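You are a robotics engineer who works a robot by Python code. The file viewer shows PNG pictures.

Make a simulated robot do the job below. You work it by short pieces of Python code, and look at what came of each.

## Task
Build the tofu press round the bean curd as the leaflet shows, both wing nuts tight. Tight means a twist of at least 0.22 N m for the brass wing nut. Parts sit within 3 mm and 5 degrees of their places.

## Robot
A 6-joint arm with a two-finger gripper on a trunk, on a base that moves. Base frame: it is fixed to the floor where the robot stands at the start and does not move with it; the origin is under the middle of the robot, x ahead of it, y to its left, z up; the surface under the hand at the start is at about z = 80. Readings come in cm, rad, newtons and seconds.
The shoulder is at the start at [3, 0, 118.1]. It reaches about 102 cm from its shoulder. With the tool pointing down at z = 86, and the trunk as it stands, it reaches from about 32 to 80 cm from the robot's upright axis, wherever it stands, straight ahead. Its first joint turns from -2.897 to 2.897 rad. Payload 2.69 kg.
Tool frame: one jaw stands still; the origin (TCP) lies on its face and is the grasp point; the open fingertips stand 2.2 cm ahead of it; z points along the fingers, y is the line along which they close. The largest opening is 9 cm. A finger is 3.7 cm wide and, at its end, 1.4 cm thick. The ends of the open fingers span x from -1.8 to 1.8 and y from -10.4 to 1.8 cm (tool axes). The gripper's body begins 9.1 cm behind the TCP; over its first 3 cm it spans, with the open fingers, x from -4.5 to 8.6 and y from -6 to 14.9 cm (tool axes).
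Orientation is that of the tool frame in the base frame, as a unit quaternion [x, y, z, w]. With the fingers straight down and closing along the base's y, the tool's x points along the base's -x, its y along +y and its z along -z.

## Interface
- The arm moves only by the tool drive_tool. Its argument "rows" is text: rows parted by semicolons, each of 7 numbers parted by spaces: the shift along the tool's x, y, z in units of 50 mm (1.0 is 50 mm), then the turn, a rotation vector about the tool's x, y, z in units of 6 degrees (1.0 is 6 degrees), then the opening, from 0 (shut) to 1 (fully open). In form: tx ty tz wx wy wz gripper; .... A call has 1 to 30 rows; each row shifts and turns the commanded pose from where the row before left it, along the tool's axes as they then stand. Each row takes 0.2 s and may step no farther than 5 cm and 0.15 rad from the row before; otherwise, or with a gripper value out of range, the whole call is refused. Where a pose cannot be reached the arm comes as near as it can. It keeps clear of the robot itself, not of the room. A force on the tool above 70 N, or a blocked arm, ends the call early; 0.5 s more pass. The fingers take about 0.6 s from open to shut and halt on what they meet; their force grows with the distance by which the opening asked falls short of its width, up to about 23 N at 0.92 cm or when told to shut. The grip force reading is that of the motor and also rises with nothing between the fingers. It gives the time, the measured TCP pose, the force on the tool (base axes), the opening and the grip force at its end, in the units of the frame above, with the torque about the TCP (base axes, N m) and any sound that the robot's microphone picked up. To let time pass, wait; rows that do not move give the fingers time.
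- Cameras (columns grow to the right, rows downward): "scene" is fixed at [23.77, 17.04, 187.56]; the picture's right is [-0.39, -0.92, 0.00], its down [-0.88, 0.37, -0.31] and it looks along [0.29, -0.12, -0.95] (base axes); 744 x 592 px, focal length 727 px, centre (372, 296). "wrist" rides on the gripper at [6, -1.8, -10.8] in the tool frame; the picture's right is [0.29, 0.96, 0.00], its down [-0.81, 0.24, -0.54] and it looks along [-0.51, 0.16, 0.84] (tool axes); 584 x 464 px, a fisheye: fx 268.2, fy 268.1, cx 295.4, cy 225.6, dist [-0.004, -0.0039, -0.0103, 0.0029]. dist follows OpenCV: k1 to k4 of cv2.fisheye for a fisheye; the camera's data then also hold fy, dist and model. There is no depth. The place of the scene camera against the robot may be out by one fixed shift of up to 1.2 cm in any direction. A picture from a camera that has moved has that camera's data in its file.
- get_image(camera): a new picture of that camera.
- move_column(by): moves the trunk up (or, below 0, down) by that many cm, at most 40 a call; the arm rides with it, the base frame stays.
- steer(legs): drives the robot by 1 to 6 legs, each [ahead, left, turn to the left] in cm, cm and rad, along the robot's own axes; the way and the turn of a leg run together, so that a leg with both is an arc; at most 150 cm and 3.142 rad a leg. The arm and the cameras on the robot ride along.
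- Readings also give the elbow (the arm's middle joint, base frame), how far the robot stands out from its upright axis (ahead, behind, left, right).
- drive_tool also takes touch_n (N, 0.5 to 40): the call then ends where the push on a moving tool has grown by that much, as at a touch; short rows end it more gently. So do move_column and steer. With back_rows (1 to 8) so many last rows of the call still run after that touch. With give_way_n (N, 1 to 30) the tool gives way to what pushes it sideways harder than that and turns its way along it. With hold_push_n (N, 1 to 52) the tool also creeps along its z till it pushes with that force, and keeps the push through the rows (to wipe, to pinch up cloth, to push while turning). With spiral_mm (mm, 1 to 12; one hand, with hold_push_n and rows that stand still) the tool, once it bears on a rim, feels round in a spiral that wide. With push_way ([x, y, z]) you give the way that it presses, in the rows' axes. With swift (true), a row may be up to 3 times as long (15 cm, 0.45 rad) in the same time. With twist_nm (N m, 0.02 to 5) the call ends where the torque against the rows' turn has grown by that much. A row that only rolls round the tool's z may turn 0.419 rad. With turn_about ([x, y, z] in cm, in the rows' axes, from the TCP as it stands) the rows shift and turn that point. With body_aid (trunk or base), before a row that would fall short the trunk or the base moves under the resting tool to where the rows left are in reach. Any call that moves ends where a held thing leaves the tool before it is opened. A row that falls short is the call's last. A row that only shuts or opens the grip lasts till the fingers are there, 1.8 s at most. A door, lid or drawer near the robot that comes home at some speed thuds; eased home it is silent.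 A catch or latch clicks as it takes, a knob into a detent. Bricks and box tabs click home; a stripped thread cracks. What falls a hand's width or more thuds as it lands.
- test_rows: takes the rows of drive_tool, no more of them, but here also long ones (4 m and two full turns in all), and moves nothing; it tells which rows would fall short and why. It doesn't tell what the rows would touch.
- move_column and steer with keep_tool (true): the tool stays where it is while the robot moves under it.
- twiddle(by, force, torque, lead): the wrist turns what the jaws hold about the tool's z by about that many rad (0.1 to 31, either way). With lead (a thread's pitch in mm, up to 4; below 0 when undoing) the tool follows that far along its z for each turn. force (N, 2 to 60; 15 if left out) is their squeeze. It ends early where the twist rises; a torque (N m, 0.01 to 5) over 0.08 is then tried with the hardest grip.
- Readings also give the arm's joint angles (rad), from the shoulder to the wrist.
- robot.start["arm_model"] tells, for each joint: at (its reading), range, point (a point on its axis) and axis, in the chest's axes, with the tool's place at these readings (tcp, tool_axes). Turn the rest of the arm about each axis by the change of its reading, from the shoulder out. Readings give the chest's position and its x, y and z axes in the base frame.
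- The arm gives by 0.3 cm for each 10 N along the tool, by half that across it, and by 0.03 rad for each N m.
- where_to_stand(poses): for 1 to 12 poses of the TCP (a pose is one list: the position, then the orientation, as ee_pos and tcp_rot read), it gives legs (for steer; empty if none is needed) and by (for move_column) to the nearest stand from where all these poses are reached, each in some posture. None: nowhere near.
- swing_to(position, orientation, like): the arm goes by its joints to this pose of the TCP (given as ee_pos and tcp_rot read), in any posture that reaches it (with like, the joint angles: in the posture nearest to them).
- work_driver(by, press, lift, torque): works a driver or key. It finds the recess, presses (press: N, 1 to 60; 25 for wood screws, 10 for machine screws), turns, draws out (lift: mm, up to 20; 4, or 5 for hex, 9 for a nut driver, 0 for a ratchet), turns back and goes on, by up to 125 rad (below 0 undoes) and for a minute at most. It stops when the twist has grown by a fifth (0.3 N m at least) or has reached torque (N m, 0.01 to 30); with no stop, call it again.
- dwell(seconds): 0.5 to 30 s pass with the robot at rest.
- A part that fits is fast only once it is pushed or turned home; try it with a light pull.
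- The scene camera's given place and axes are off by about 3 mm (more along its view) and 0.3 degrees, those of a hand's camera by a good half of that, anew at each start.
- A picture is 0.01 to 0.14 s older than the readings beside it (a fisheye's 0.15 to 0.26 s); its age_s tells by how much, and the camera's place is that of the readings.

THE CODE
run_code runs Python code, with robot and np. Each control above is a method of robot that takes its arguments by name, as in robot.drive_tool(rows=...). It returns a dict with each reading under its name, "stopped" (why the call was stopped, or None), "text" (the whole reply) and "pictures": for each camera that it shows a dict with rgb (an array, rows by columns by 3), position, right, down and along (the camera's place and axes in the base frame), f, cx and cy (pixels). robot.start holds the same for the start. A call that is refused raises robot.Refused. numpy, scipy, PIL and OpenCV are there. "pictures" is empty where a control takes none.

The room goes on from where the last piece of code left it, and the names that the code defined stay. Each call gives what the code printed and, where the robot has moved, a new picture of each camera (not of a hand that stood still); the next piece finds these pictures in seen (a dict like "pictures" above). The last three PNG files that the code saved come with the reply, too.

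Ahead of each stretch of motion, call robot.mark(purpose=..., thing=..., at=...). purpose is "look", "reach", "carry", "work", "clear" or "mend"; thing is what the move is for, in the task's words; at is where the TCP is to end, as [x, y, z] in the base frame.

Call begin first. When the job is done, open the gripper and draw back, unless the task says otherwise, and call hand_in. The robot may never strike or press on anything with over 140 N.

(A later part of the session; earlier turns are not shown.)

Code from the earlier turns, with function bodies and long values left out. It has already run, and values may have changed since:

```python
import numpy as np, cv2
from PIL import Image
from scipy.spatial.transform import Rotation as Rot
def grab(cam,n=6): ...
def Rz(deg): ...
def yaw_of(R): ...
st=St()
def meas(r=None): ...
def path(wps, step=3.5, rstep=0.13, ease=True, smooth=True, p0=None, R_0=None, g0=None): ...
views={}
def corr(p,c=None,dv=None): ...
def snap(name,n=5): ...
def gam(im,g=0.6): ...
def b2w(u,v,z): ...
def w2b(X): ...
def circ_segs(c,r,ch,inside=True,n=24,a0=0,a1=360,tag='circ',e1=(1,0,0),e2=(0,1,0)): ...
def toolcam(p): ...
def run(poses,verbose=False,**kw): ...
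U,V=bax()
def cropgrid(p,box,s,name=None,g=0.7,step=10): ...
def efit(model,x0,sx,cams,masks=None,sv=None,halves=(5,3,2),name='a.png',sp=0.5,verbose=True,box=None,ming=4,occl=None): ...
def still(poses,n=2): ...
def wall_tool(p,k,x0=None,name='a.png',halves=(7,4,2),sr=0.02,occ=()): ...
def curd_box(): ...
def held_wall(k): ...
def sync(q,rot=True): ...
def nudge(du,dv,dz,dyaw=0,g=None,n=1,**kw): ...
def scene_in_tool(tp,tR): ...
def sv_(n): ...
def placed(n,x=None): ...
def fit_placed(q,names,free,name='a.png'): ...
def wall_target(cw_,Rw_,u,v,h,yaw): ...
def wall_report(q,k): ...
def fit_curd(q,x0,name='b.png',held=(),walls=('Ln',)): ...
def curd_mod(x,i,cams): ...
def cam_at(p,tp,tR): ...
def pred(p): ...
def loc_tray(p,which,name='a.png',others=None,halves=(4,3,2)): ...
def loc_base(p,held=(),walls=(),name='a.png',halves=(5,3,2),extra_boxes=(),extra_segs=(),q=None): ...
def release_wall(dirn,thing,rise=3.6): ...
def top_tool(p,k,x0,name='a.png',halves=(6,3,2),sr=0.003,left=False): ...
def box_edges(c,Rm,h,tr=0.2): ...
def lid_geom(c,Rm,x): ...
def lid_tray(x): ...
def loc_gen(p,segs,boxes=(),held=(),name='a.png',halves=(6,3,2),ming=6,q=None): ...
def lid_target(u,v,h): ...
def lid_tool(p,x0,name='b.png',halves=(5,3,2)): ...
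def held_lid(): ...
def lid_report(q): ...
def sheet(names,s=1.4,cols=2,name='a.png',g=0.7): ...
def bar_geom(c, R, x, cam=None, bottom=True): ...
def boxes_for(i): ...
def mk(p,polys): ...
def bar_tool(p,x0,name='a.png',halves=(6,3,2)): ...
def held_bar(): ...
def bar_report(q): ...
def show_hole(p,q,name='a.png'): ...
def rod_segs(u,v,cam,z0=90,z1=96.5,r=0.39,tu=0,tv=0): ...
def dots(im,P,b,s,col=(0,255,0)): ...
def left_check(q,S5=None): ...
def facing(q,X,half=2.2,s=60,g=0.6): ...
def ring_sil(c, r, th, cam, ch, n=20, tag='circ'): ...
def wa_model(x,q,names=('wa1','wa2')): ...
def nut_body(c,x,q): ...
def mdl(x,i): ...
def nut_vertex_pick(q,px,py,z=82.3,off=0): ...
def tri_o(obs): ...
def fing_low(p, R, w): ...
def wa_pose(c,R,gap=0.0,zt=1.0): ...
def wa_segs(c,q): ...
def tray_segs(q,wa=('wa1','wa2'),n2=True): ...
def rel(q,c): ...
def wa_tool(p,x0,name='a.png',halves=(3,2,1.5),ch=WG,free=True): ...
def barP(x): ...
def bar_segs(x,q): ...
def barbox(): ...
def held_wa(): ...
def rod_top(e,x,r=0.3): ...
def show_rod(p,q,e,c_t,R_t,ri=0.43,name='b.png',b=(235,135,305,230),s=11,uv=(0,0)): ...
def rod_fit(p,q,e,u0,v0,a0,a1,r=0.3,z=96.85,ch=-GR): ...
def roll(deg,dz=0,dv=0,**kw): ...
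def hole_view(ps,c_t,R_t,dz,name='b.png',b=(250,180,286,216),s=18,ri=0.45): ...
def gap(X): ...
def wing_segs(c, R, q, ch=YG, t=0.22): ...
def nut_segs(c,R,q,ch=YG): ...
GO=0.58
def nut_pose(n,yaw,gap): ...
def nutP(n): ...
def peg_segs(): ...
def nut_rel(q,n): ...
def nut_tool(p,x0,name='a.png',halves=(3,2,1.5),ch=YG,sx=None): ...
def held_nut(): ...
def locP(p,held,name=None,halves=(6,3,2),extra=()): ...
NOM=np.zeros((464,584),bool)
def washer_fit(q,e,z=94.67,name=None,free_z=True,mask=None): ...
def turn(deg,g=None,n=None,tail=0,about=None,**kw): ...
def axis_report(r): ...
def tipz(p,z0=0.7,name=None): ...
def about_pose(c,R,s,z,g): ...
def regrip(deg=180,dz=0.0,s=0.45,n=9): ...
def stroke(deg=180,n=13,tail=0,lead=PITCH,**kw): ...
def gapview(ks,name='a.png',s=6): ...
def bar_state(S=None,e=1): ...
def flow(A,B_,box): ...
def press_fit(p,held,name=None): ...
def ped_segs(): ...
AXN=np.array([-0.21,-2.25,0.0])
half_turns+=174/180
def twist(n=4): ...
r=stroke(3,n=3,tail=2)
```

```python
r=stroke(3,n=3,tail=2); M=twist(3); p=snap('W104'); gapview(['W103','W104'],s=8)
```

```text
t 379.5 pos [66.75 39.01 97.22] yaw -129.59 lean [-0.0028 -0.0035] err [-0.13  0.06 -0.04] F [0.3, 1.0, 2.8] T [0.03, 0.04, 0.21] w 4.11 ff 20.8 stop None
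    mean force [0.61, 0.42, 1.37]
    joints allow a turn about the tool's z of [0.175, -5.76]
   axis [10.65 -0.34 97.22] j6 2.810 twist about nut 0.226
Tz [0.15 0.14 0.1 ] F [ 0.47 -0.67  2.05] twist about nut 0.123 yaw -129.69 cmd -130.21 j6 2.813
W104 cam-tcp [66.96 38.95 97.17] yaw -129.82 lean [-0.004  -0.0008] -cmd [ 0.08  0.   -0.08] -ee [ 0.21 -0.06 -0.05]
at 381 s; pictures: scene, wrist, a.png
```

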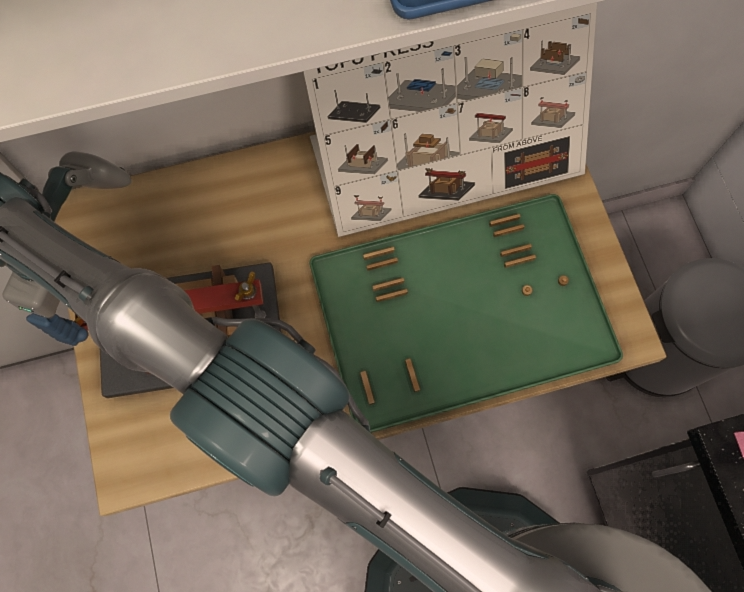

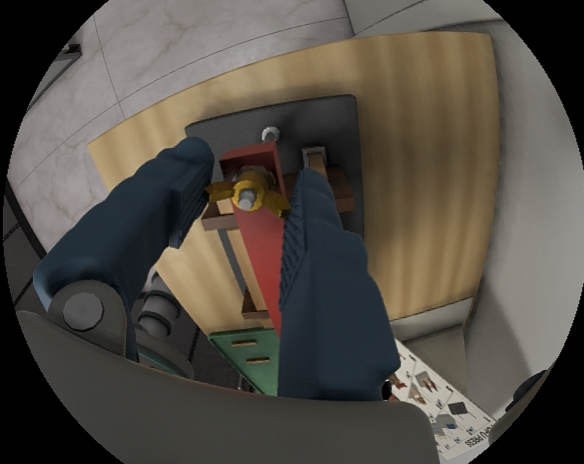

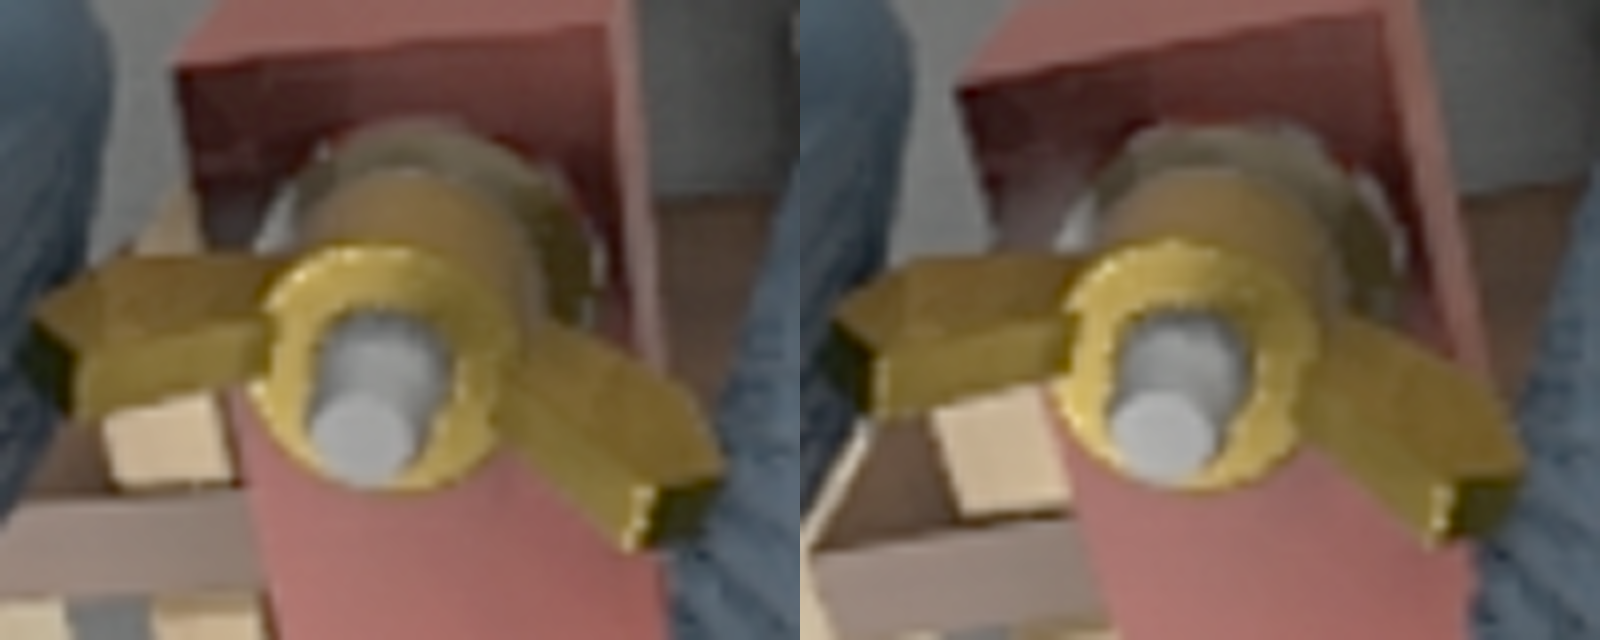

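```python
half_turns+=6/180
r=regrip()
log=[]
for i in range(3):
    r=stroke(40,n=8,tail=1,twist_nm=0.45)
    if r['stopped']: st.p,st.R=meas(r); break
    pm,Rm=meas(r); M0=r['ft_torque'][2]+np.cross(-Rm.apply(AXN)/100,r['force'])[2]; M=twist(2); log.append((M0,M)); half_turns+=40/180
    if (M0+2*M)/3>0.27: break
print(np.round(log,3),half_turns); p=snap('W105'); gapview(['W104','W105'],s=8)
```

```text
t 384.4 pos [63.36 41.42 97.06] yaw 50.06 lean [ 0.0016 -0.0081] err [ 0.19 -0.11 -0.2 ] F [5.1, -2.6, 0.4] T [0.03, 0.06, 0.07] w 4.11 ff 21.0 stop None
    joints allow a turn about the tool's z of [3.142, -2.618]
   axis [1.059e+01 2.000e-02 9.707e+01] j6 -0.262 twist about nut 0.053
t: 387.0
ee_pos: [64.33, 41.91, 96.99]
tcp_rot: [-0.114, 0.993, -0.006, -0.002]
force: [-3.8, -6.7, 0.0]
ft_torque: [-0.09, -0.01, -0.23]
grip_width: 3.42
finger_force: 5.1
joint angles: [-0.604, 1.114, 0.0, 0.866, -0.01, 1.169, 0.38]
elbow: [34.41, 21.77, 132.56]
joints allow a turn about the tool's z of: [2.618, -3.316]
trunk travel left (down, up): [-25.0, 29.0]
robot x, y, heading: [-0.34, -0.69, -0.002]
stands out: [70.2, 27.0, 58.2, 27.0]
chest position: [0.41, 0.23, 118.07]
chest axes: [[1.0, 0.0005, -0.0034], [-0.0005, 1.0, -0.0015], [0.0034, 0.0015, 1.0]]
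stopped in row 9: the held thing left the tool; the commanded pose is now the measured one
t 387.0 pos [64.33 41.91 96.99] yaw 13.10 lean [-0.0026 -0.0124] err [ 1.16  0.38 -0.27] F [-3.8, -6.7, 0.0] T [-0.09, -0.01, -0.23] w 3.42 ff 5.1 stop stopped in row 9: the held thing left the tool; the commanded pose is now the measured one
    joints allow a turn about the tool's z of [2.618, -3.316]
    stopped in row 9 the held thing left the tool; the commanded pose is now the measured one
   axis [ 1.019e+01 -6.000e-02  9.701e+01] j6 0.380 twist about nut -0.101
[] 6.733333333333333
W105 cam-tcp [64.39 42.1  97.13] yaw 13.02 lean [-0.003  -0.0145] -cmd [0.06 0.19 0.14] -ee [0.06 0.19 0.14]
at 387 s; pictures: scene, wrist, a.png
```

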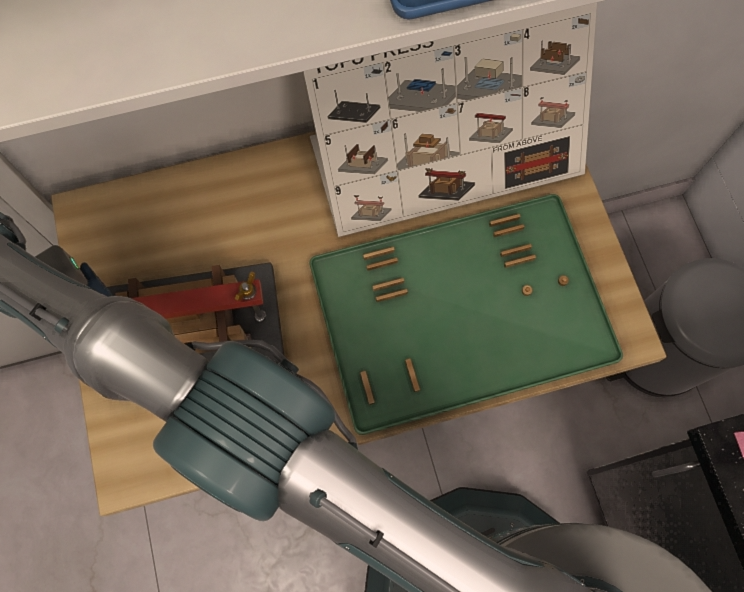

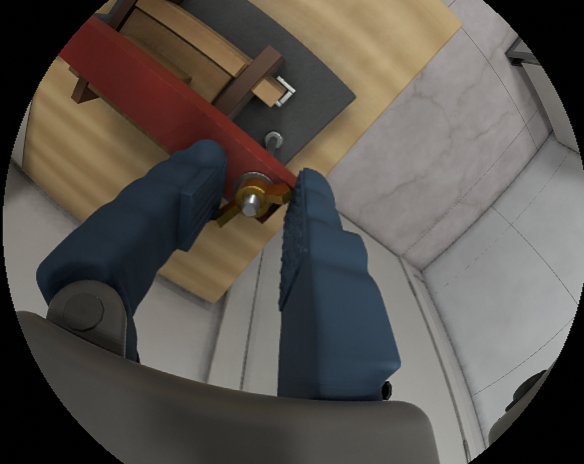

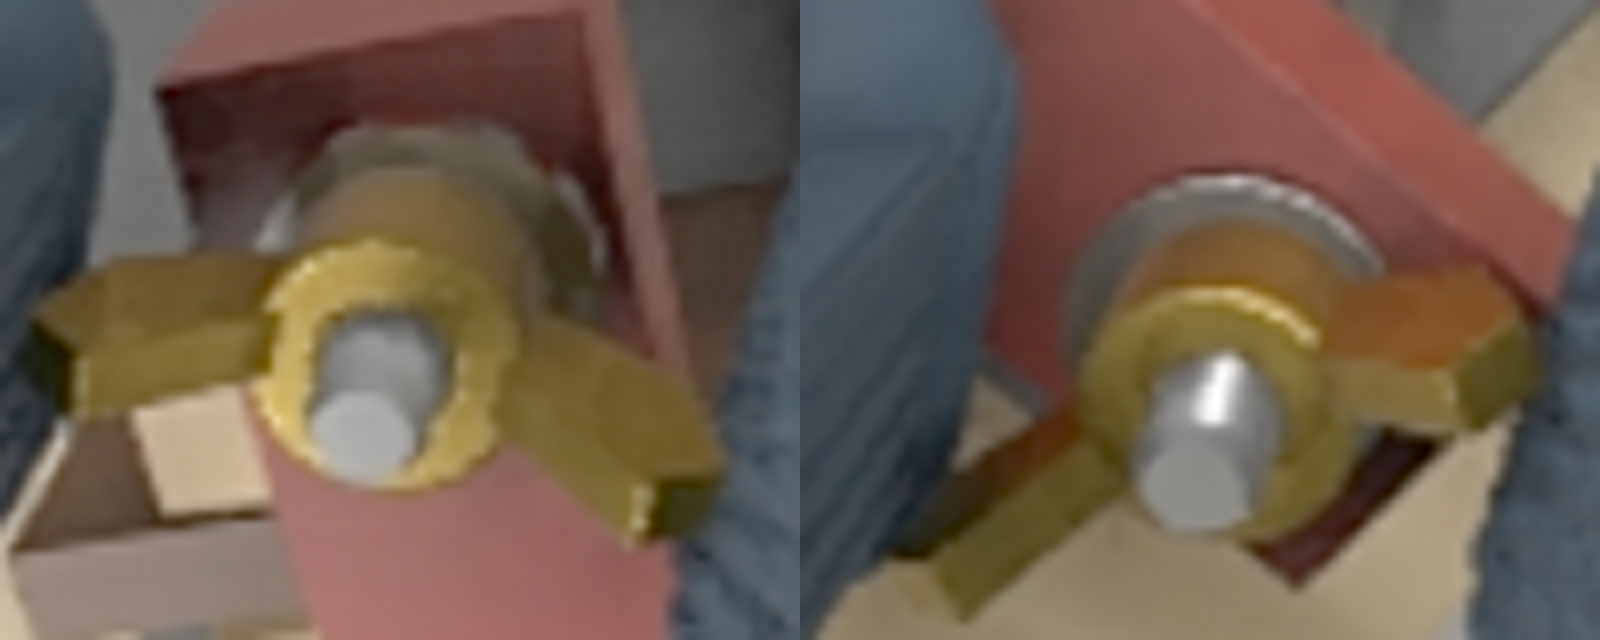

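```python
R_N0=Rot.from_matrix(np.array([[0,-1,0],[-1,0,0],[0,0,-1.]]).T)
YB=np.array([.3,.7,-1.])
def nut_in_tool(p,x0,name=None,halves=(5,3,2,1.5),ch=YB):
    t=toolcam(p)
    def m(x,i):
        c=np.array([x['cx'],x['cy'],x['cz']]); R=Rot.from_euler('z',x['a'],degrees=True)*R_N0
        S=nut_segs(c,R,t,ch)[16:]
        top=c+[0,0,-1.15]; d=t['position']-c; a=np.degrees(np.arctan2(d[1],d[0]))
        return S+circ_segs(top,0.431,np.array([-.5,-.5,1]),n=8,a0=a-50,a1=a+50)
    x,_=efit(m,x0,dict(cx=.2,cy=.2,cz=.12,a=6),[t],[NOM],halves=halves,name=name,ming=4); return x
x105=nut_in_tool(views['W105'],dict(cx=-0.5,cy=-1.9,cz=2.2,a=-37),'a.png')
for k in('W102','W103','W104'): nut_in_tool(views[k],dict(cx=-0.21,cy=-2.25,cz=2.3,a=0))
```

```text
cx=-0.541(0.033) cy=-1.993(0.010) cz=2.282(0.070) a=-37.393(0.690) | n [31] med res 0.10
cx=-0.340(0.028) cy=-2.281(0.012) cz=2.393(0.056) a=0.253(0.418) | n [41] med res 0.33
cx=-0.361(0.028) cy=-2.283(0.011) cz=2.446(0.056) a=-1.090(0.431) | n [38] med res 0.30
cx=-0.337(0.027) cy=-2.271(0.011) cz=2.423(0.055) a=-1.767(0.407) | n [40] med res 0.26
at 387 s; pictures: a.png
```

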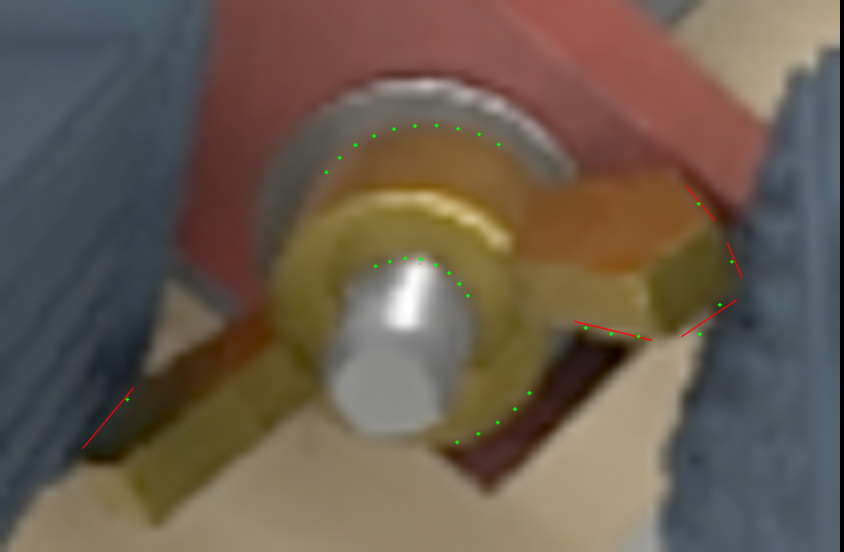

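```python
robot.mark(purpose='mend',thing='brass wing nut',at=[float(a) for a in b2w(11.2,-2.2,97.0)])
pm,Rm=st.p.copy(),st.R; c=pm+Rm.apply([-0.52,-1.99,0])+[0.03,0.05,0]; print(w2b(c).round(2))
AXN=np.array([0.0,-2.22,0.0]); GH=0.30
def regrip_to(c,yaw1,z,s=0.48,g=GH,Rtilt=None):
    y0=yaw_of(st.R); T=Rtilt or Rot.identity(); n=max(3,int(np.ceil(abs(yaw1-y0)/20))+1); wt=np.ones(n); wt[0]=wt[-1]=0.55
    ps=[(st.p.copy(),st.R,GO),about_pose(c,st.R,s,z,GO)]+[about_pose(c,T*Rz(y0+a),s,z,GO) for a in np.cumsum(wt)/wt.sum()*(yaw1-y0)]
    R1=T*Rz(yaw1); ps+=[about_pose(c,R1,0.8*s,z,GO),about_pose(c,R1,0,z,GO),about_pose(c,R1,0,z,g),about_pose(c,R1,0,z,g),about_pose(c,R1,0,z,g)]
    r=run(ps,swift=True); axis_report(r); return r
r=regrip_to(c,66.4,pm[2]+0.08,Rtilt=Rot.from_rotvec([-0.004,0,0])); p=snap('W106')
x106=nut_in_tool(p,dict(cx=0,cy=-2.22,cz=2.3,a=16),'a.png')
```

```text
[10.61  0.11 97.01]
t 390.6 pos [63.14 41.21 97.01] yaw 67.16 lean [-0.0017  0.0061] err [-0.14  0.18 -0.06] F [-4.1, 1.0, 0.2] T [-0.05, -0.17, 0.07] w 4.05 ff 22.5 stop None
    mean force [-3.38, 1.13, 0.18]
    joints allow a turn about the tool's z of [3.491, -2.443]
   axis [ 1.079e+01 -7.000e-02  9.700e+01] j6 -0.578 twist about nut 0.076
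W106 cam-tcp [63.42 41.38 97.09] yaw 67.13 lean [-0.002   0.0064] -cmd [0.14 0.35 0.02] -ee [0.28 0.17 0.08]
cx=0.137(0.024) cy=-2.232(0.009) cz=2.234(0.052) a=15.209(0.401) | n [47] med res 0.21
at 391 s; pictures: scene, wrist, a.png
```

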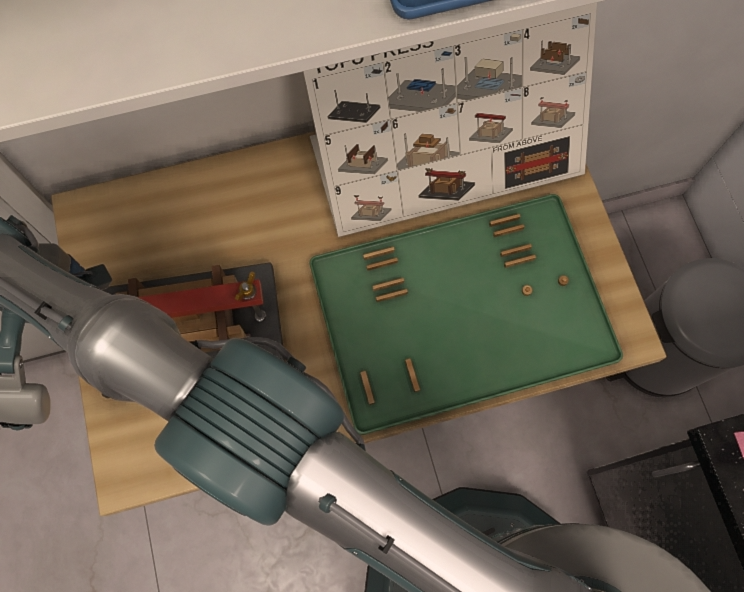

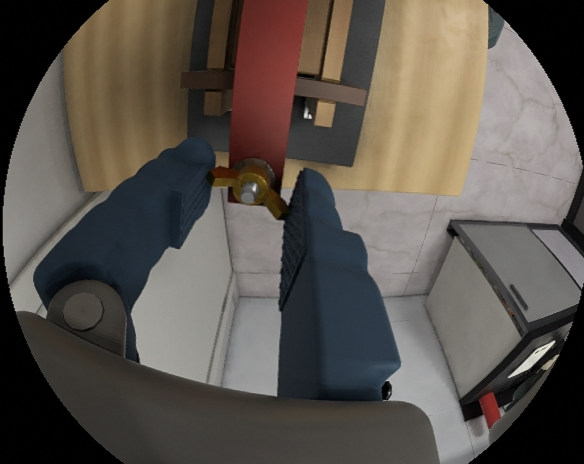

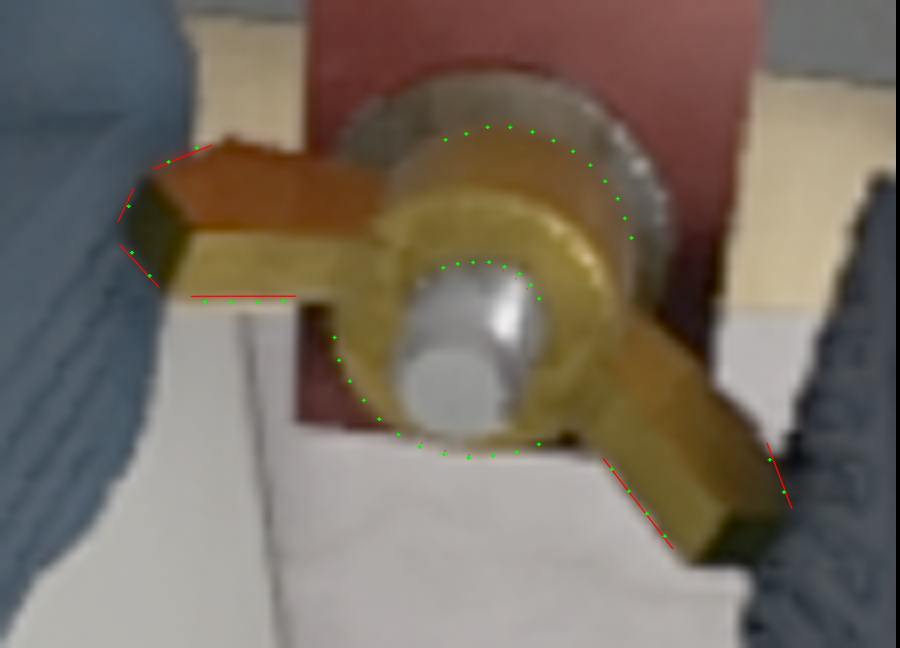

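```python
robot.mark(purpose='work',thing='brass wing nut',at=[float(a) for a in b2w(11.6,-2.1,97.0)])
AXN=np.array([0.13,-2.23,0.0]); xlast=x106; hist=[]
def tighten_step(deg,n=None):
    global xlast
    r=stroke(deg,n=n or max(2,int(round(deg/2))),tail=2,twist_nm=0.45)
    if r['stopped']: st.p,st.R=meas(r)
    Rm=meas(r)[1]; M0=r['ft_torque'][2]+np.cross(-Rm.apply(AXN)/100,r.get('mean force',r['force']))[2]; M=twist(2)
    p=grab('wrist',4); p['w']=r['grip_width']; xlast=nut_in_tool(p,xlast,halves=(4,2,1.5)); yw=yaw_of(meas()[1])
    hist.append((yw,yw-xlast['a'],xlast['a'],M0,M,r['grip_width'])); return r,(M0+2*M)/3
for i in range(4):
    r,M=tighten_step(4)
    if r['stopped'] or M>0.29 or xlast['a']<8: break
print(np.round(hist,3))
```

```text
t 391.9 pos [63.27 41.28 97.09] yaw 63.50 lean [0.0013 0.0055] err [-0.09  0.12  0.02] F [-1.2, 3.2, -0.4] T [0.13, 0.2, 0.27] w 4.05 ff 22.4 stop None
    mean force [-1.35, 1.49, -0.14]
    joints allow a turn about the tool's z of [3.491, -2.443]
   axis [10.62 -0.   97.09] j6 -0.511 twist about nut 0.256
Tz [0.29 0.21] F [-0.84  2.12 -0.21] twist about nut 0.218 yaw 63.34 cmd 62.40 j6 -0.51
cx=0.158(0.025) cy=-2.234(0.010) cz=2.209(0.053) a=15.558(0.397) | n [41] med res 0.15
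t 394.2 pos [63.33 41.38 97.06] yaw 59.75 lean [0. 0.] err [-0.11  0.08 -0.01] F [-4.0, 2.2, -0.3] T [0.08, 0.09, 0.34] w 4.05 ff 22.9 stop None
    mean force [-3.71, 1.55, 0.17]
    joints allow a turn about the tool's z of [3.316, -2.443]
   axis [ 1.059e+01 -1.000e-02  9.706e+01] j6 -0.442 twist about nut 0.357
Tz [0.31 0.21] F [-3.65  2.4   0.31] twist about nut 0.261 yaw 59.43 cmd 58.40 j6 -0.438
cx=0.148(0.023) cy=-2.227(0.009) cz=2.211(0.051) a=15.421(0.359) | n [45] med res 0.13
[[63.343 47.785 15.558  0.256  0.218  4.05 ]
 [59.433 44.012 15.421  0.357  0.261  4.05 ]]
at 395 s; pictures: scene, wrist
```

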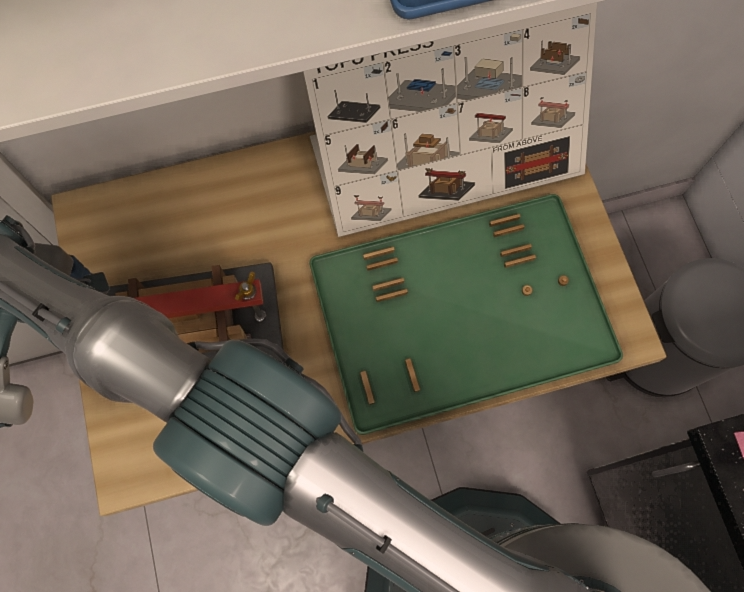

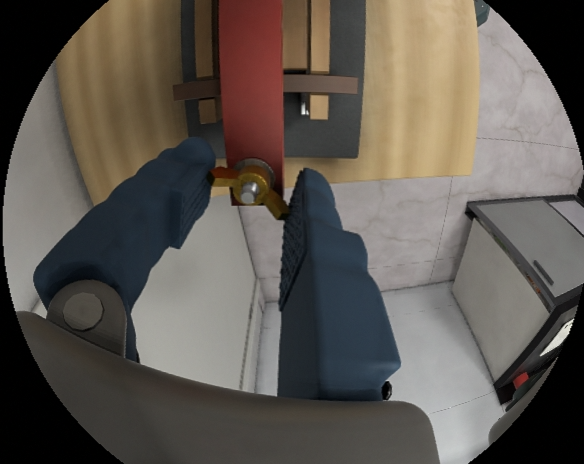

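```python
r,M=tighten_step(3,n=3); M=twist(4); print(np.round(hist,3)); p=snap('W107')
```

```text
t 397.1 pos [63.52 41.61 97.09] yaw 56.72 lean [0. 0.] err [0.01 0.22 0.02] F [-4.3, 2.2, -0.3] T [0.04, 0.08, 0.39] w 4.05 ff 23.4 stop None
    mean force [-4.09, 2.1, 0.37]
    joints allow a turn about the tool's z of [3.316, -2.618]
   axis [1.075e+01 7.000e-02 9.709e+01] j6 -0.387 twist about nut 0.407
Tz [0.31 0.23] F [-4.    1.92 -0.25] twist about nut 0.289 yaw 56.36 cmd 55.40 j6 -0.384
cx=0.141(0.024) cy=-2.233(0.010) cz=2.215(0.052) a=14.627(0.353) | n [47] med res 0.18
Tz [0.22 0.15 0.14 0.14] F [-3.6   2.51 -0.  ] twist about nut 0.166 yaw 56.31 cmd 55.40 j6 -0.38
[[63.343 47.785 15.558  0.256  0.218  4.05 ]
 [59.433 44.012 15.421  0.357  0.261  4.05 ]
 [56.361 41.734 14.627  0.407  0.289  4.05 ]]
W107 cam-tcp [63.69 41.56 97.22] yaw 56.20 lean [ 0.0015 -0.0011] -cmd [0.18 0.17 0.15] -ee [ 0.15 -0.07  0.13]
at 400 s; pictures: scene, wrist
```

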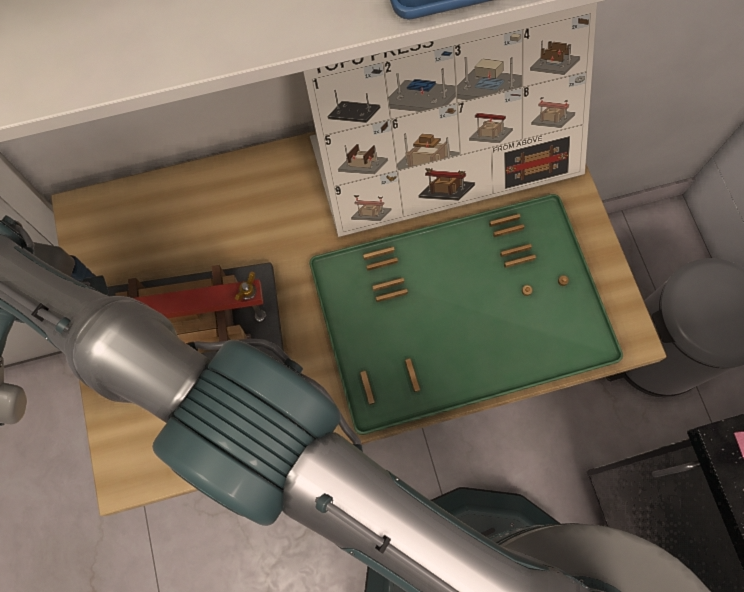

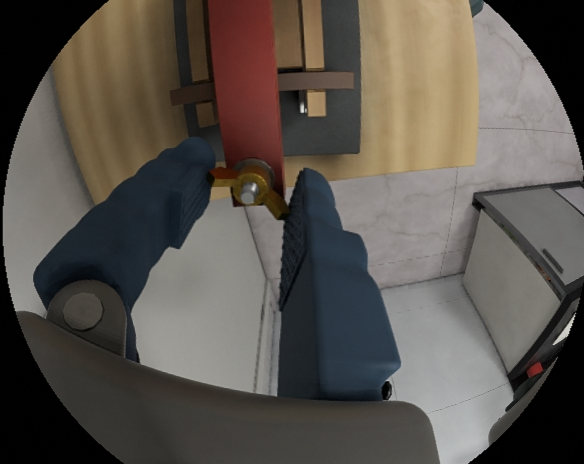

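```python
tyc=st.R.apply([0,1,0]); p0=st.p+0.45*tyc
robot.mark(purpose='clear',thing='brass wing nut',at=[float(a) for a in (p0+[0,0,2.8])])
r=run([(st.p.copy(),st.R,GO),(p0,st.R,GO),(p0+[0,0,1.0],st.R,GO),(p0+[0,0,2.8],st.R,GO)])
AXN=np.array([0.0,-2.22,0.0]); cR=b2w(-10.95,-0.02,0); R1=Rot.from_rotvec([-0.004,0,0])*Rz(53.5)
ph=about_pose(cR,R1,0.48,99.7,GO)
robot.mark(purpose='reach',thing='brass wing nut',at=[float(a) for a in (ph[0]-[0,0,2.6])])
r=run(still(path([(ph[0]+3*U+[0,0,0.3],R1,GO),ph],step=3.2))); p=snap('W108')
x108=nut_in_tool(p,dict(cx=0,cy=-2.7,cz=4.95,a=16),'a.png',halves=(7,4,2,1.5))
```

```text
t 402.5 pos [ 63.15  41.8  100.08] yaw 56.31 lean [ 0.0009 -0.0018] err [0.01 0.15 0.21] F [-0.6, 0.2, 0.4] T [-0.01, -0.01, -0.01] w 5.23 ff 0.1 stop None
    joints allow a turn about the tool's z of [3.316, -2.618]
t 404.6 pos [58.17 20.81 99.59] yaw 54.26 lean [ 0.0009 -0.0018] err [ 0.32 -0.03 -0.11] F [-0.5, 0.3, -0.4] T [-0.01, -0.01, 0.02] w 5.23 ff 0.2 stop None
    mean force [-0.3, -0.64, 0.18]
    joints allow a turn about the tool's z of [3.491, -2.443]
W108 cam-tcp [58.19 21.16 99.65] yaw 54.25 lean [ 0.0015 -0.0012] -cmd [ 0.35  0.32 -0.05] -ee [0.02 0.35 0.06]
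cx=0.207(0.025) cy=-2.592(0.011) cz=4.988(0.066) a=15.093(0.404) | n [43] med res 0.18
at 405 s; pictures: scene, wrist, a.png
```

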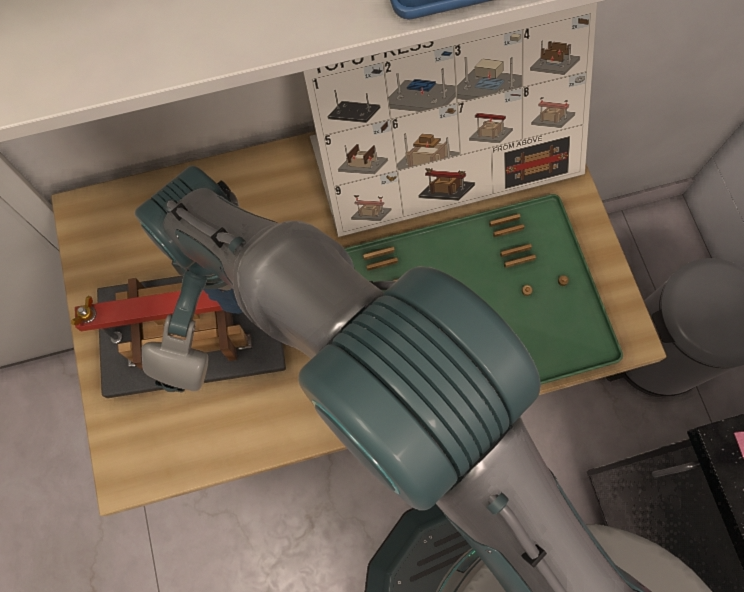

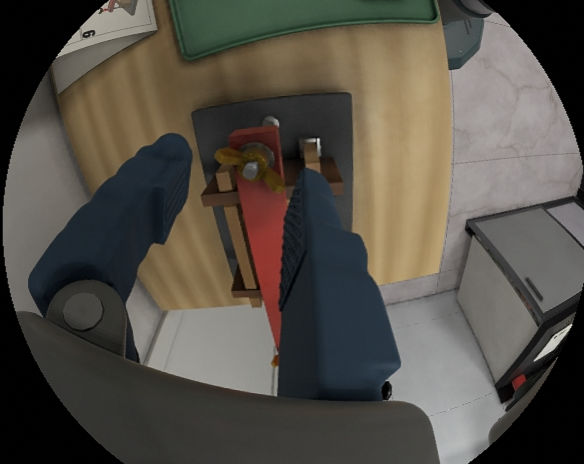

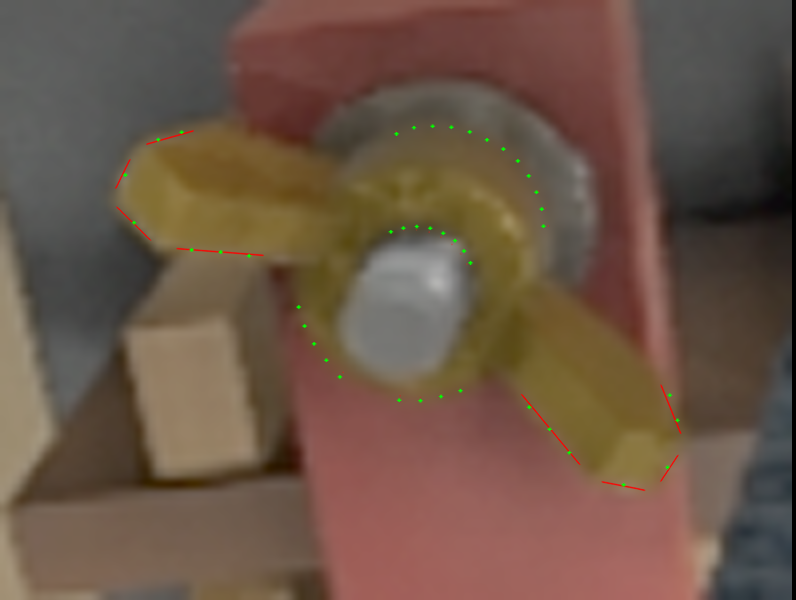

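```python
txc,tyc=st.R.apply([1,0,0]),st.R.apply([0,1,0]); p0=st.p+0.12*txc
r=run([(p0-[0,0,2.63*f],st.R,GO) for f in(0.2,0.5,0.78,0.93,1.0)],touch_n=4)
assert not r['stopped']
p1=st.p-0.37*tyc
r=run([(p1,st.R,GO),(p1,st.R,GH),(p1,st.R,GH),(p1,st.R,GH)]); p=snap('W109')
xlast=nut_in_tool(p,dict(cx=0.1,cy=-2.23,cz=2.35,a=15),'a.png'); AXN=np.array([xlast['cx'],-2.23,0.0]); axis_report(r)
robot.mark(purpose='work',thing='brass wing nut',at=[float(a) for a in b2w(-9.6,-1.9,97.0)])
hist=[]
r,M=tighten_step(5); print(np.round(hist,3))
```

```text
t 406.2 pos [58.06 20.83 97.1 ] yaw 54.26 lean [ 0.0009 -0.0018] err [0.29 0.08 0.03] F [0.5, 0.2, -0.6] T [-0.01, 0.0, 0.04] w 5.23 ff 0.1 stop None
    joints allow a turn about the tool's z of [3.491, -2.443]
t 407.5 pos [58.34 20.71 96.98] yaw 54.10 lean [-0.      0.0045] err [ 0.27  0.18 -0.09] F [-1.6, 1.0, -0.8] T [0.03, 0.01, 0.05] w 4.03 ff 23.2 stop None
    mean force [-1.1, 0.66, 0.21]
    joints allow a turn about the tool's z of [3.491, -2.443]
W109 cam-tcp [58.53 20.76 97.04] yaw 54.19 lean [-0.      0.0043] -cmd [ 0.46  0.23 -0.04] -ee [0.19 0.05 0.06]
cx=0.184(0.025) cy=-2.233(0.011) cz=2.385(0.059) a=15.215(0.412) | n [41] med res 0.27
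   axis [-10.93  -0.    96.97] j6 -0.595 twist about nut 0.055
t 409.2 pos [58.51 20.79 97.1 ] yaw 49.29 lean [0.002  0.0053] err [0.3  0.12 0.03] F [-1.0, 0.3, 0.4] T [0.14, 0.18, 0.21] w 4.03 ff 23.2 stop None
    mean force [-1.21, 0.07, 0.13]
    joints allow a turn about the tool's z of [3.491, -2.443]
   axis [-1.097e+01  5.000e-02  9.709e+01] j6 -0.506 twist about nut 0.228
Tz [0.14 0.17] F [-1.15  0.42  0.07] twist about nut 0.167 yaw 49.18 cmd 48.50 j6 -0.504
cx=0.172(0.023) cy=-2.235(0.009) cz=2.416(0.051) a=15.041(0.371) | n [42] med res 0.29
[[49.182 34.142 15.041  0.228  0.167  4.03 ]]
at 410 s; pictures: scene, wrist, a.png
```

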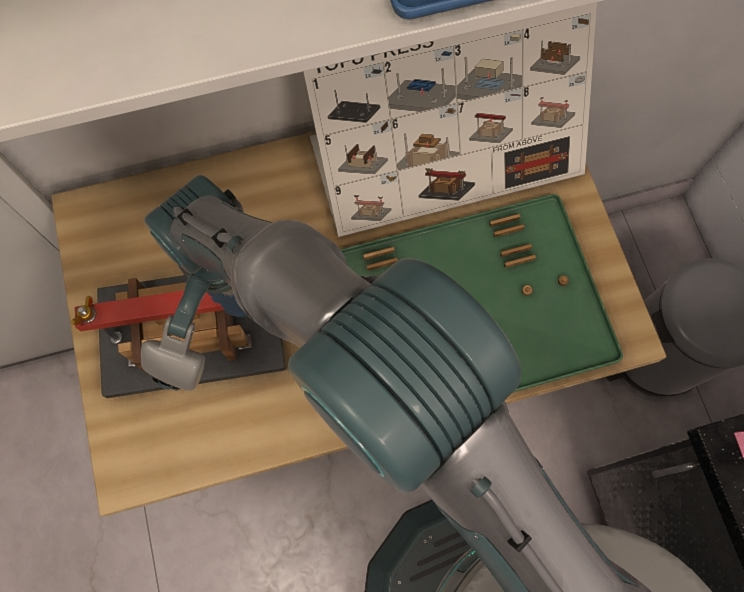

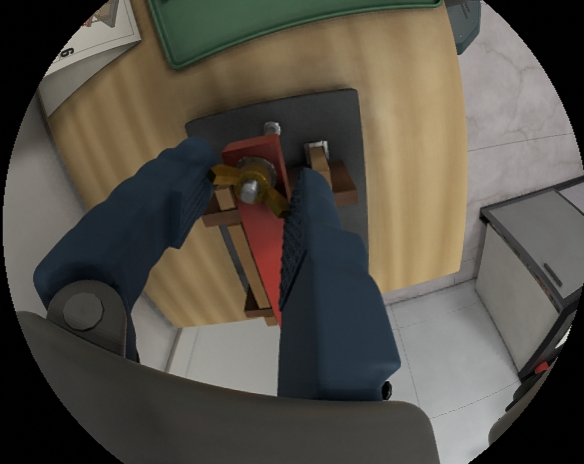

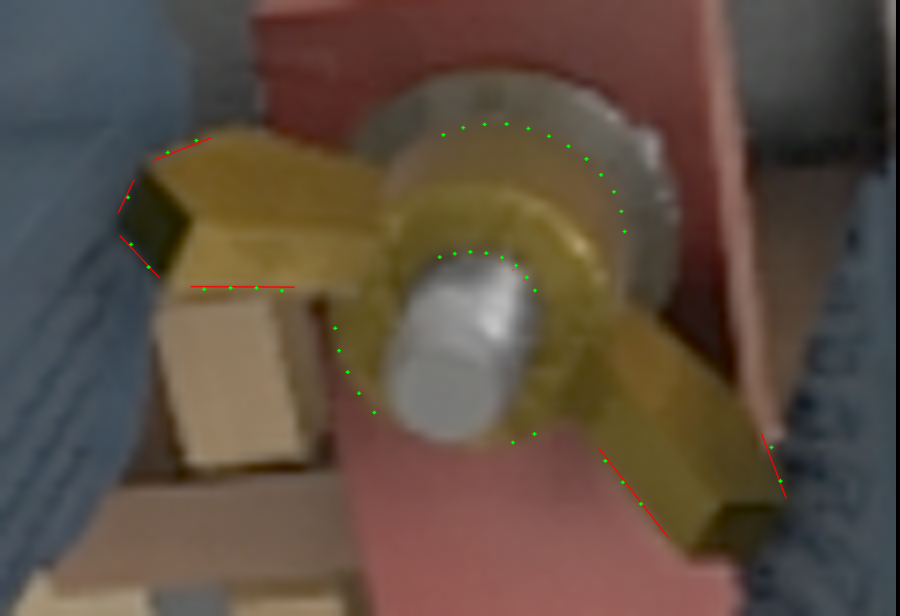

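```python
for i in range(4):
    r,M=tighten_step(4 if hist[-1][3]<0.31 else 3,n=3)
    if r['stopped'] or (hist[-1][3]+hist[-1][4]+0.08)/2>0.365 or xlast['a']<9: break
print(np.round(hist,3)); p=snap('W110')
```

```text
t 411.7 pos [58.53 20.8  97.08] yaw 45.65 lean [0.0011 0.0026] err [0.21 0.03 0.01] F [-2.7, 0.6, -0.5] T [0.06, 0.02, 0.26] w 4.03 ff 23.1 stop None
    mean force [-1.73, 1.13, -0.42]
    joints allow a turn about the tool's z of [3.316, -2.443]
   axis [-1.108e+01 -1.000e-02  9.708e+01] j6 -0.445 twist about nut 0.273
Tz [0.22 0.14] F [-1.42  1.44  0.02] twist about nut 0.183 yaw 45.54 cmd 44.50 j6 -0.442
cx=0.181(0.026) cy=-2.231(0.011) cz=2.385(0.061) a=15.188(0.407) | n [38] med res 0.26
t 414.6 pos [58.67 20.96 97.11] yaw 41.84 lean [0.003  0.0033] err [0.22 0.09 0.04] F [1.9, -1.2, 1.0] T [0.0, 0.0, 0.36] w 4.07 ff 22.7 stop None
    mean force [1.27, -1.72, 0.05]
    joints allow a turn about the tool's z of [3.316, -2.618]
   axis [-11.01  -0.    97.11] j6 -0.368 twist about nut 0.361
Tz [0.23 0.21] F [ 1.85 -2.09  0.25] twist about nut 0.215 yaw 41.47 cmd 40.50 j6 -0.365
cx=0.197(0.026) cy=-2.235(0.011) cz=2.356(0.061) a=14.972(0.385) | n [37] med res 0.25
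t 417.5 pos [58.79 21.12 96.97] yaw 38.64 lean [-0.0025  0.0012] err [ 0.25  0.19 -0.1 ] F [-1.0, 0.5, -0.8] T [-0.09, -0.06, 0.28] w 4.07 ff 22.9 stop None
    mean force [-1.58, 0.31, 0.08]
    joints allow a turn about the tool's z of [3.316, -2.618]
   axis [-10.92  -0.    96.96] j6 -0.316 twist about nut 0.305
Tz [0.3  0.22] F [-2.06  0.93 -0.04] twist about nut 0.287 yaw 38.43 cmd 37.50 j6 -0.312
cx=0.197(0.026) cy=-2.231(0.011) cz=2.360(0.060) a=14.830(0.384) | n [38] med res 0.26
t 420.5 pos [58.96 21.11 96.97] yaw 34.80 lean [0.0038 0.0012] err [ 0.28  0.1  -0.09] F [3.4, -3.3, 0.7] T [0.04, 0.0, 0.39] w 4.07 ff 23.1 stop None
    mean force [4.23, -3.13, 0.1]
    joints allow a turn about the tool's z of [3.142, -2.793]
   axis [-1.100e+01  6.000e-02  9.697e+01] j6 -0.243 twist about nut 0.343
Tz [0.35 0.26] F [ 4.36 -2.78  0.08] twist about nut 0.251 yaw 34.66 cmd 33.50 j6 -0.239
cx=0.296(0.025) cy=-2.253(0.011) cz=2.336(0.058) a=12.013(0.387) | n [39] med res 0.26
[[49.182 34.142 15.041  0.228  0.167  4.03 ]
 [45.54  30.352 15.188  0.273  0.183  4.03 ]
 [41.474 26.502 14.972  0.361  0.215  4.07 ]
 [38.429 23.599 14.83   0.305  0.287  4.07 ]
 [34.66  22.647 12.013  0.343  0.251  4.07 ]]
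W110 cam-tcp [59.06 21.31 97.09] yaw 34.64 lean [0.0051 0.0018] -cmd [0.38 0.3  0.02] -ee [0.09 0.2  0.12]
at 422 s; pictures: scene, wrist
```

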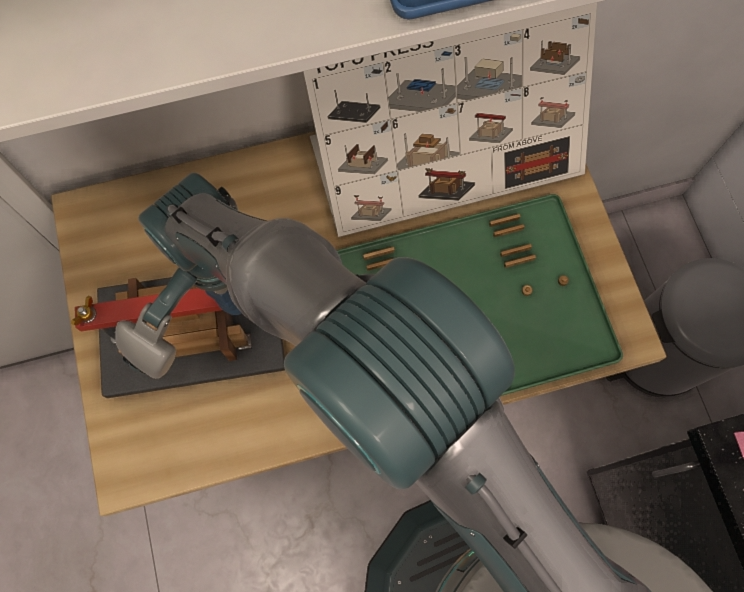

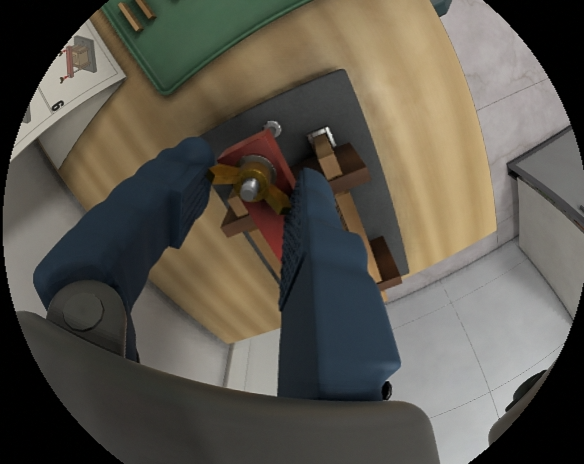

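```python
tyc=st.R.apply([0,1,0]); p0=st.p+0.5*tyc
robot.mark(purpose='clear',thing='tofu press',at=[47.0,2.0,103.0])
r=run([(st.p.copy(),st.R,GO),(p0,st.R,GO),(p0+[0,0,1.0],st.R,GO),(p0+[0,0,3.0],st.R,0.65)])
r=run(still(path([([54,15,101.5],Rz(45),0.85),([47,2,103],Rz(62),1.0)]),3)); p=snap('W111')
SF=corr(grab('scene',12)); cropgrid(SF,(60,240,310,410),6,'a.png',step=1000)
Image.fromarray(cv2.resize(gam(p['rgb'][200:420,130:330],0.7),None,fx=4,fy=4,interpolation=cv2.INTER_CUBIC)).save('b.png')
```

```text
t 424.2 pos [ 58.71  21.66 100.04] yaw 34.19 lean [0.0019 0.0006] err [ 0.31  0.23 -0.02] F [0.5, 0.9, -0.5] T [0.02, -0.02, -0.02] w 5.8 ff 0.0 stop None
    joints allow a turn about the tool's z of [3.142, -2.793]
t 427.0 pos [ 47.5    2.06 102.68] yaw 62.42 lean [0.0041 0.0048] err [ 0.5   0.06 -0.32] F [-0.6, -1.0, -0.3] T [-0.03, -0.02, 0.02] w 8.89 ff 0.1 stop None
    mean force [-0.02, -0.18, -0.01]
    joints allow a turn about the tool's z of [4.014, -1.92]
W111 cam-tcp [ 47.42   2.14 102.77] yaw 62.47 lean [0.0017 0.0031] -cmd [ 0.42  0.14 -0.23] -ee [-0.08  0.08  0.09]
at 427 s; pictures: scene, wrist, a.png, b.png
```

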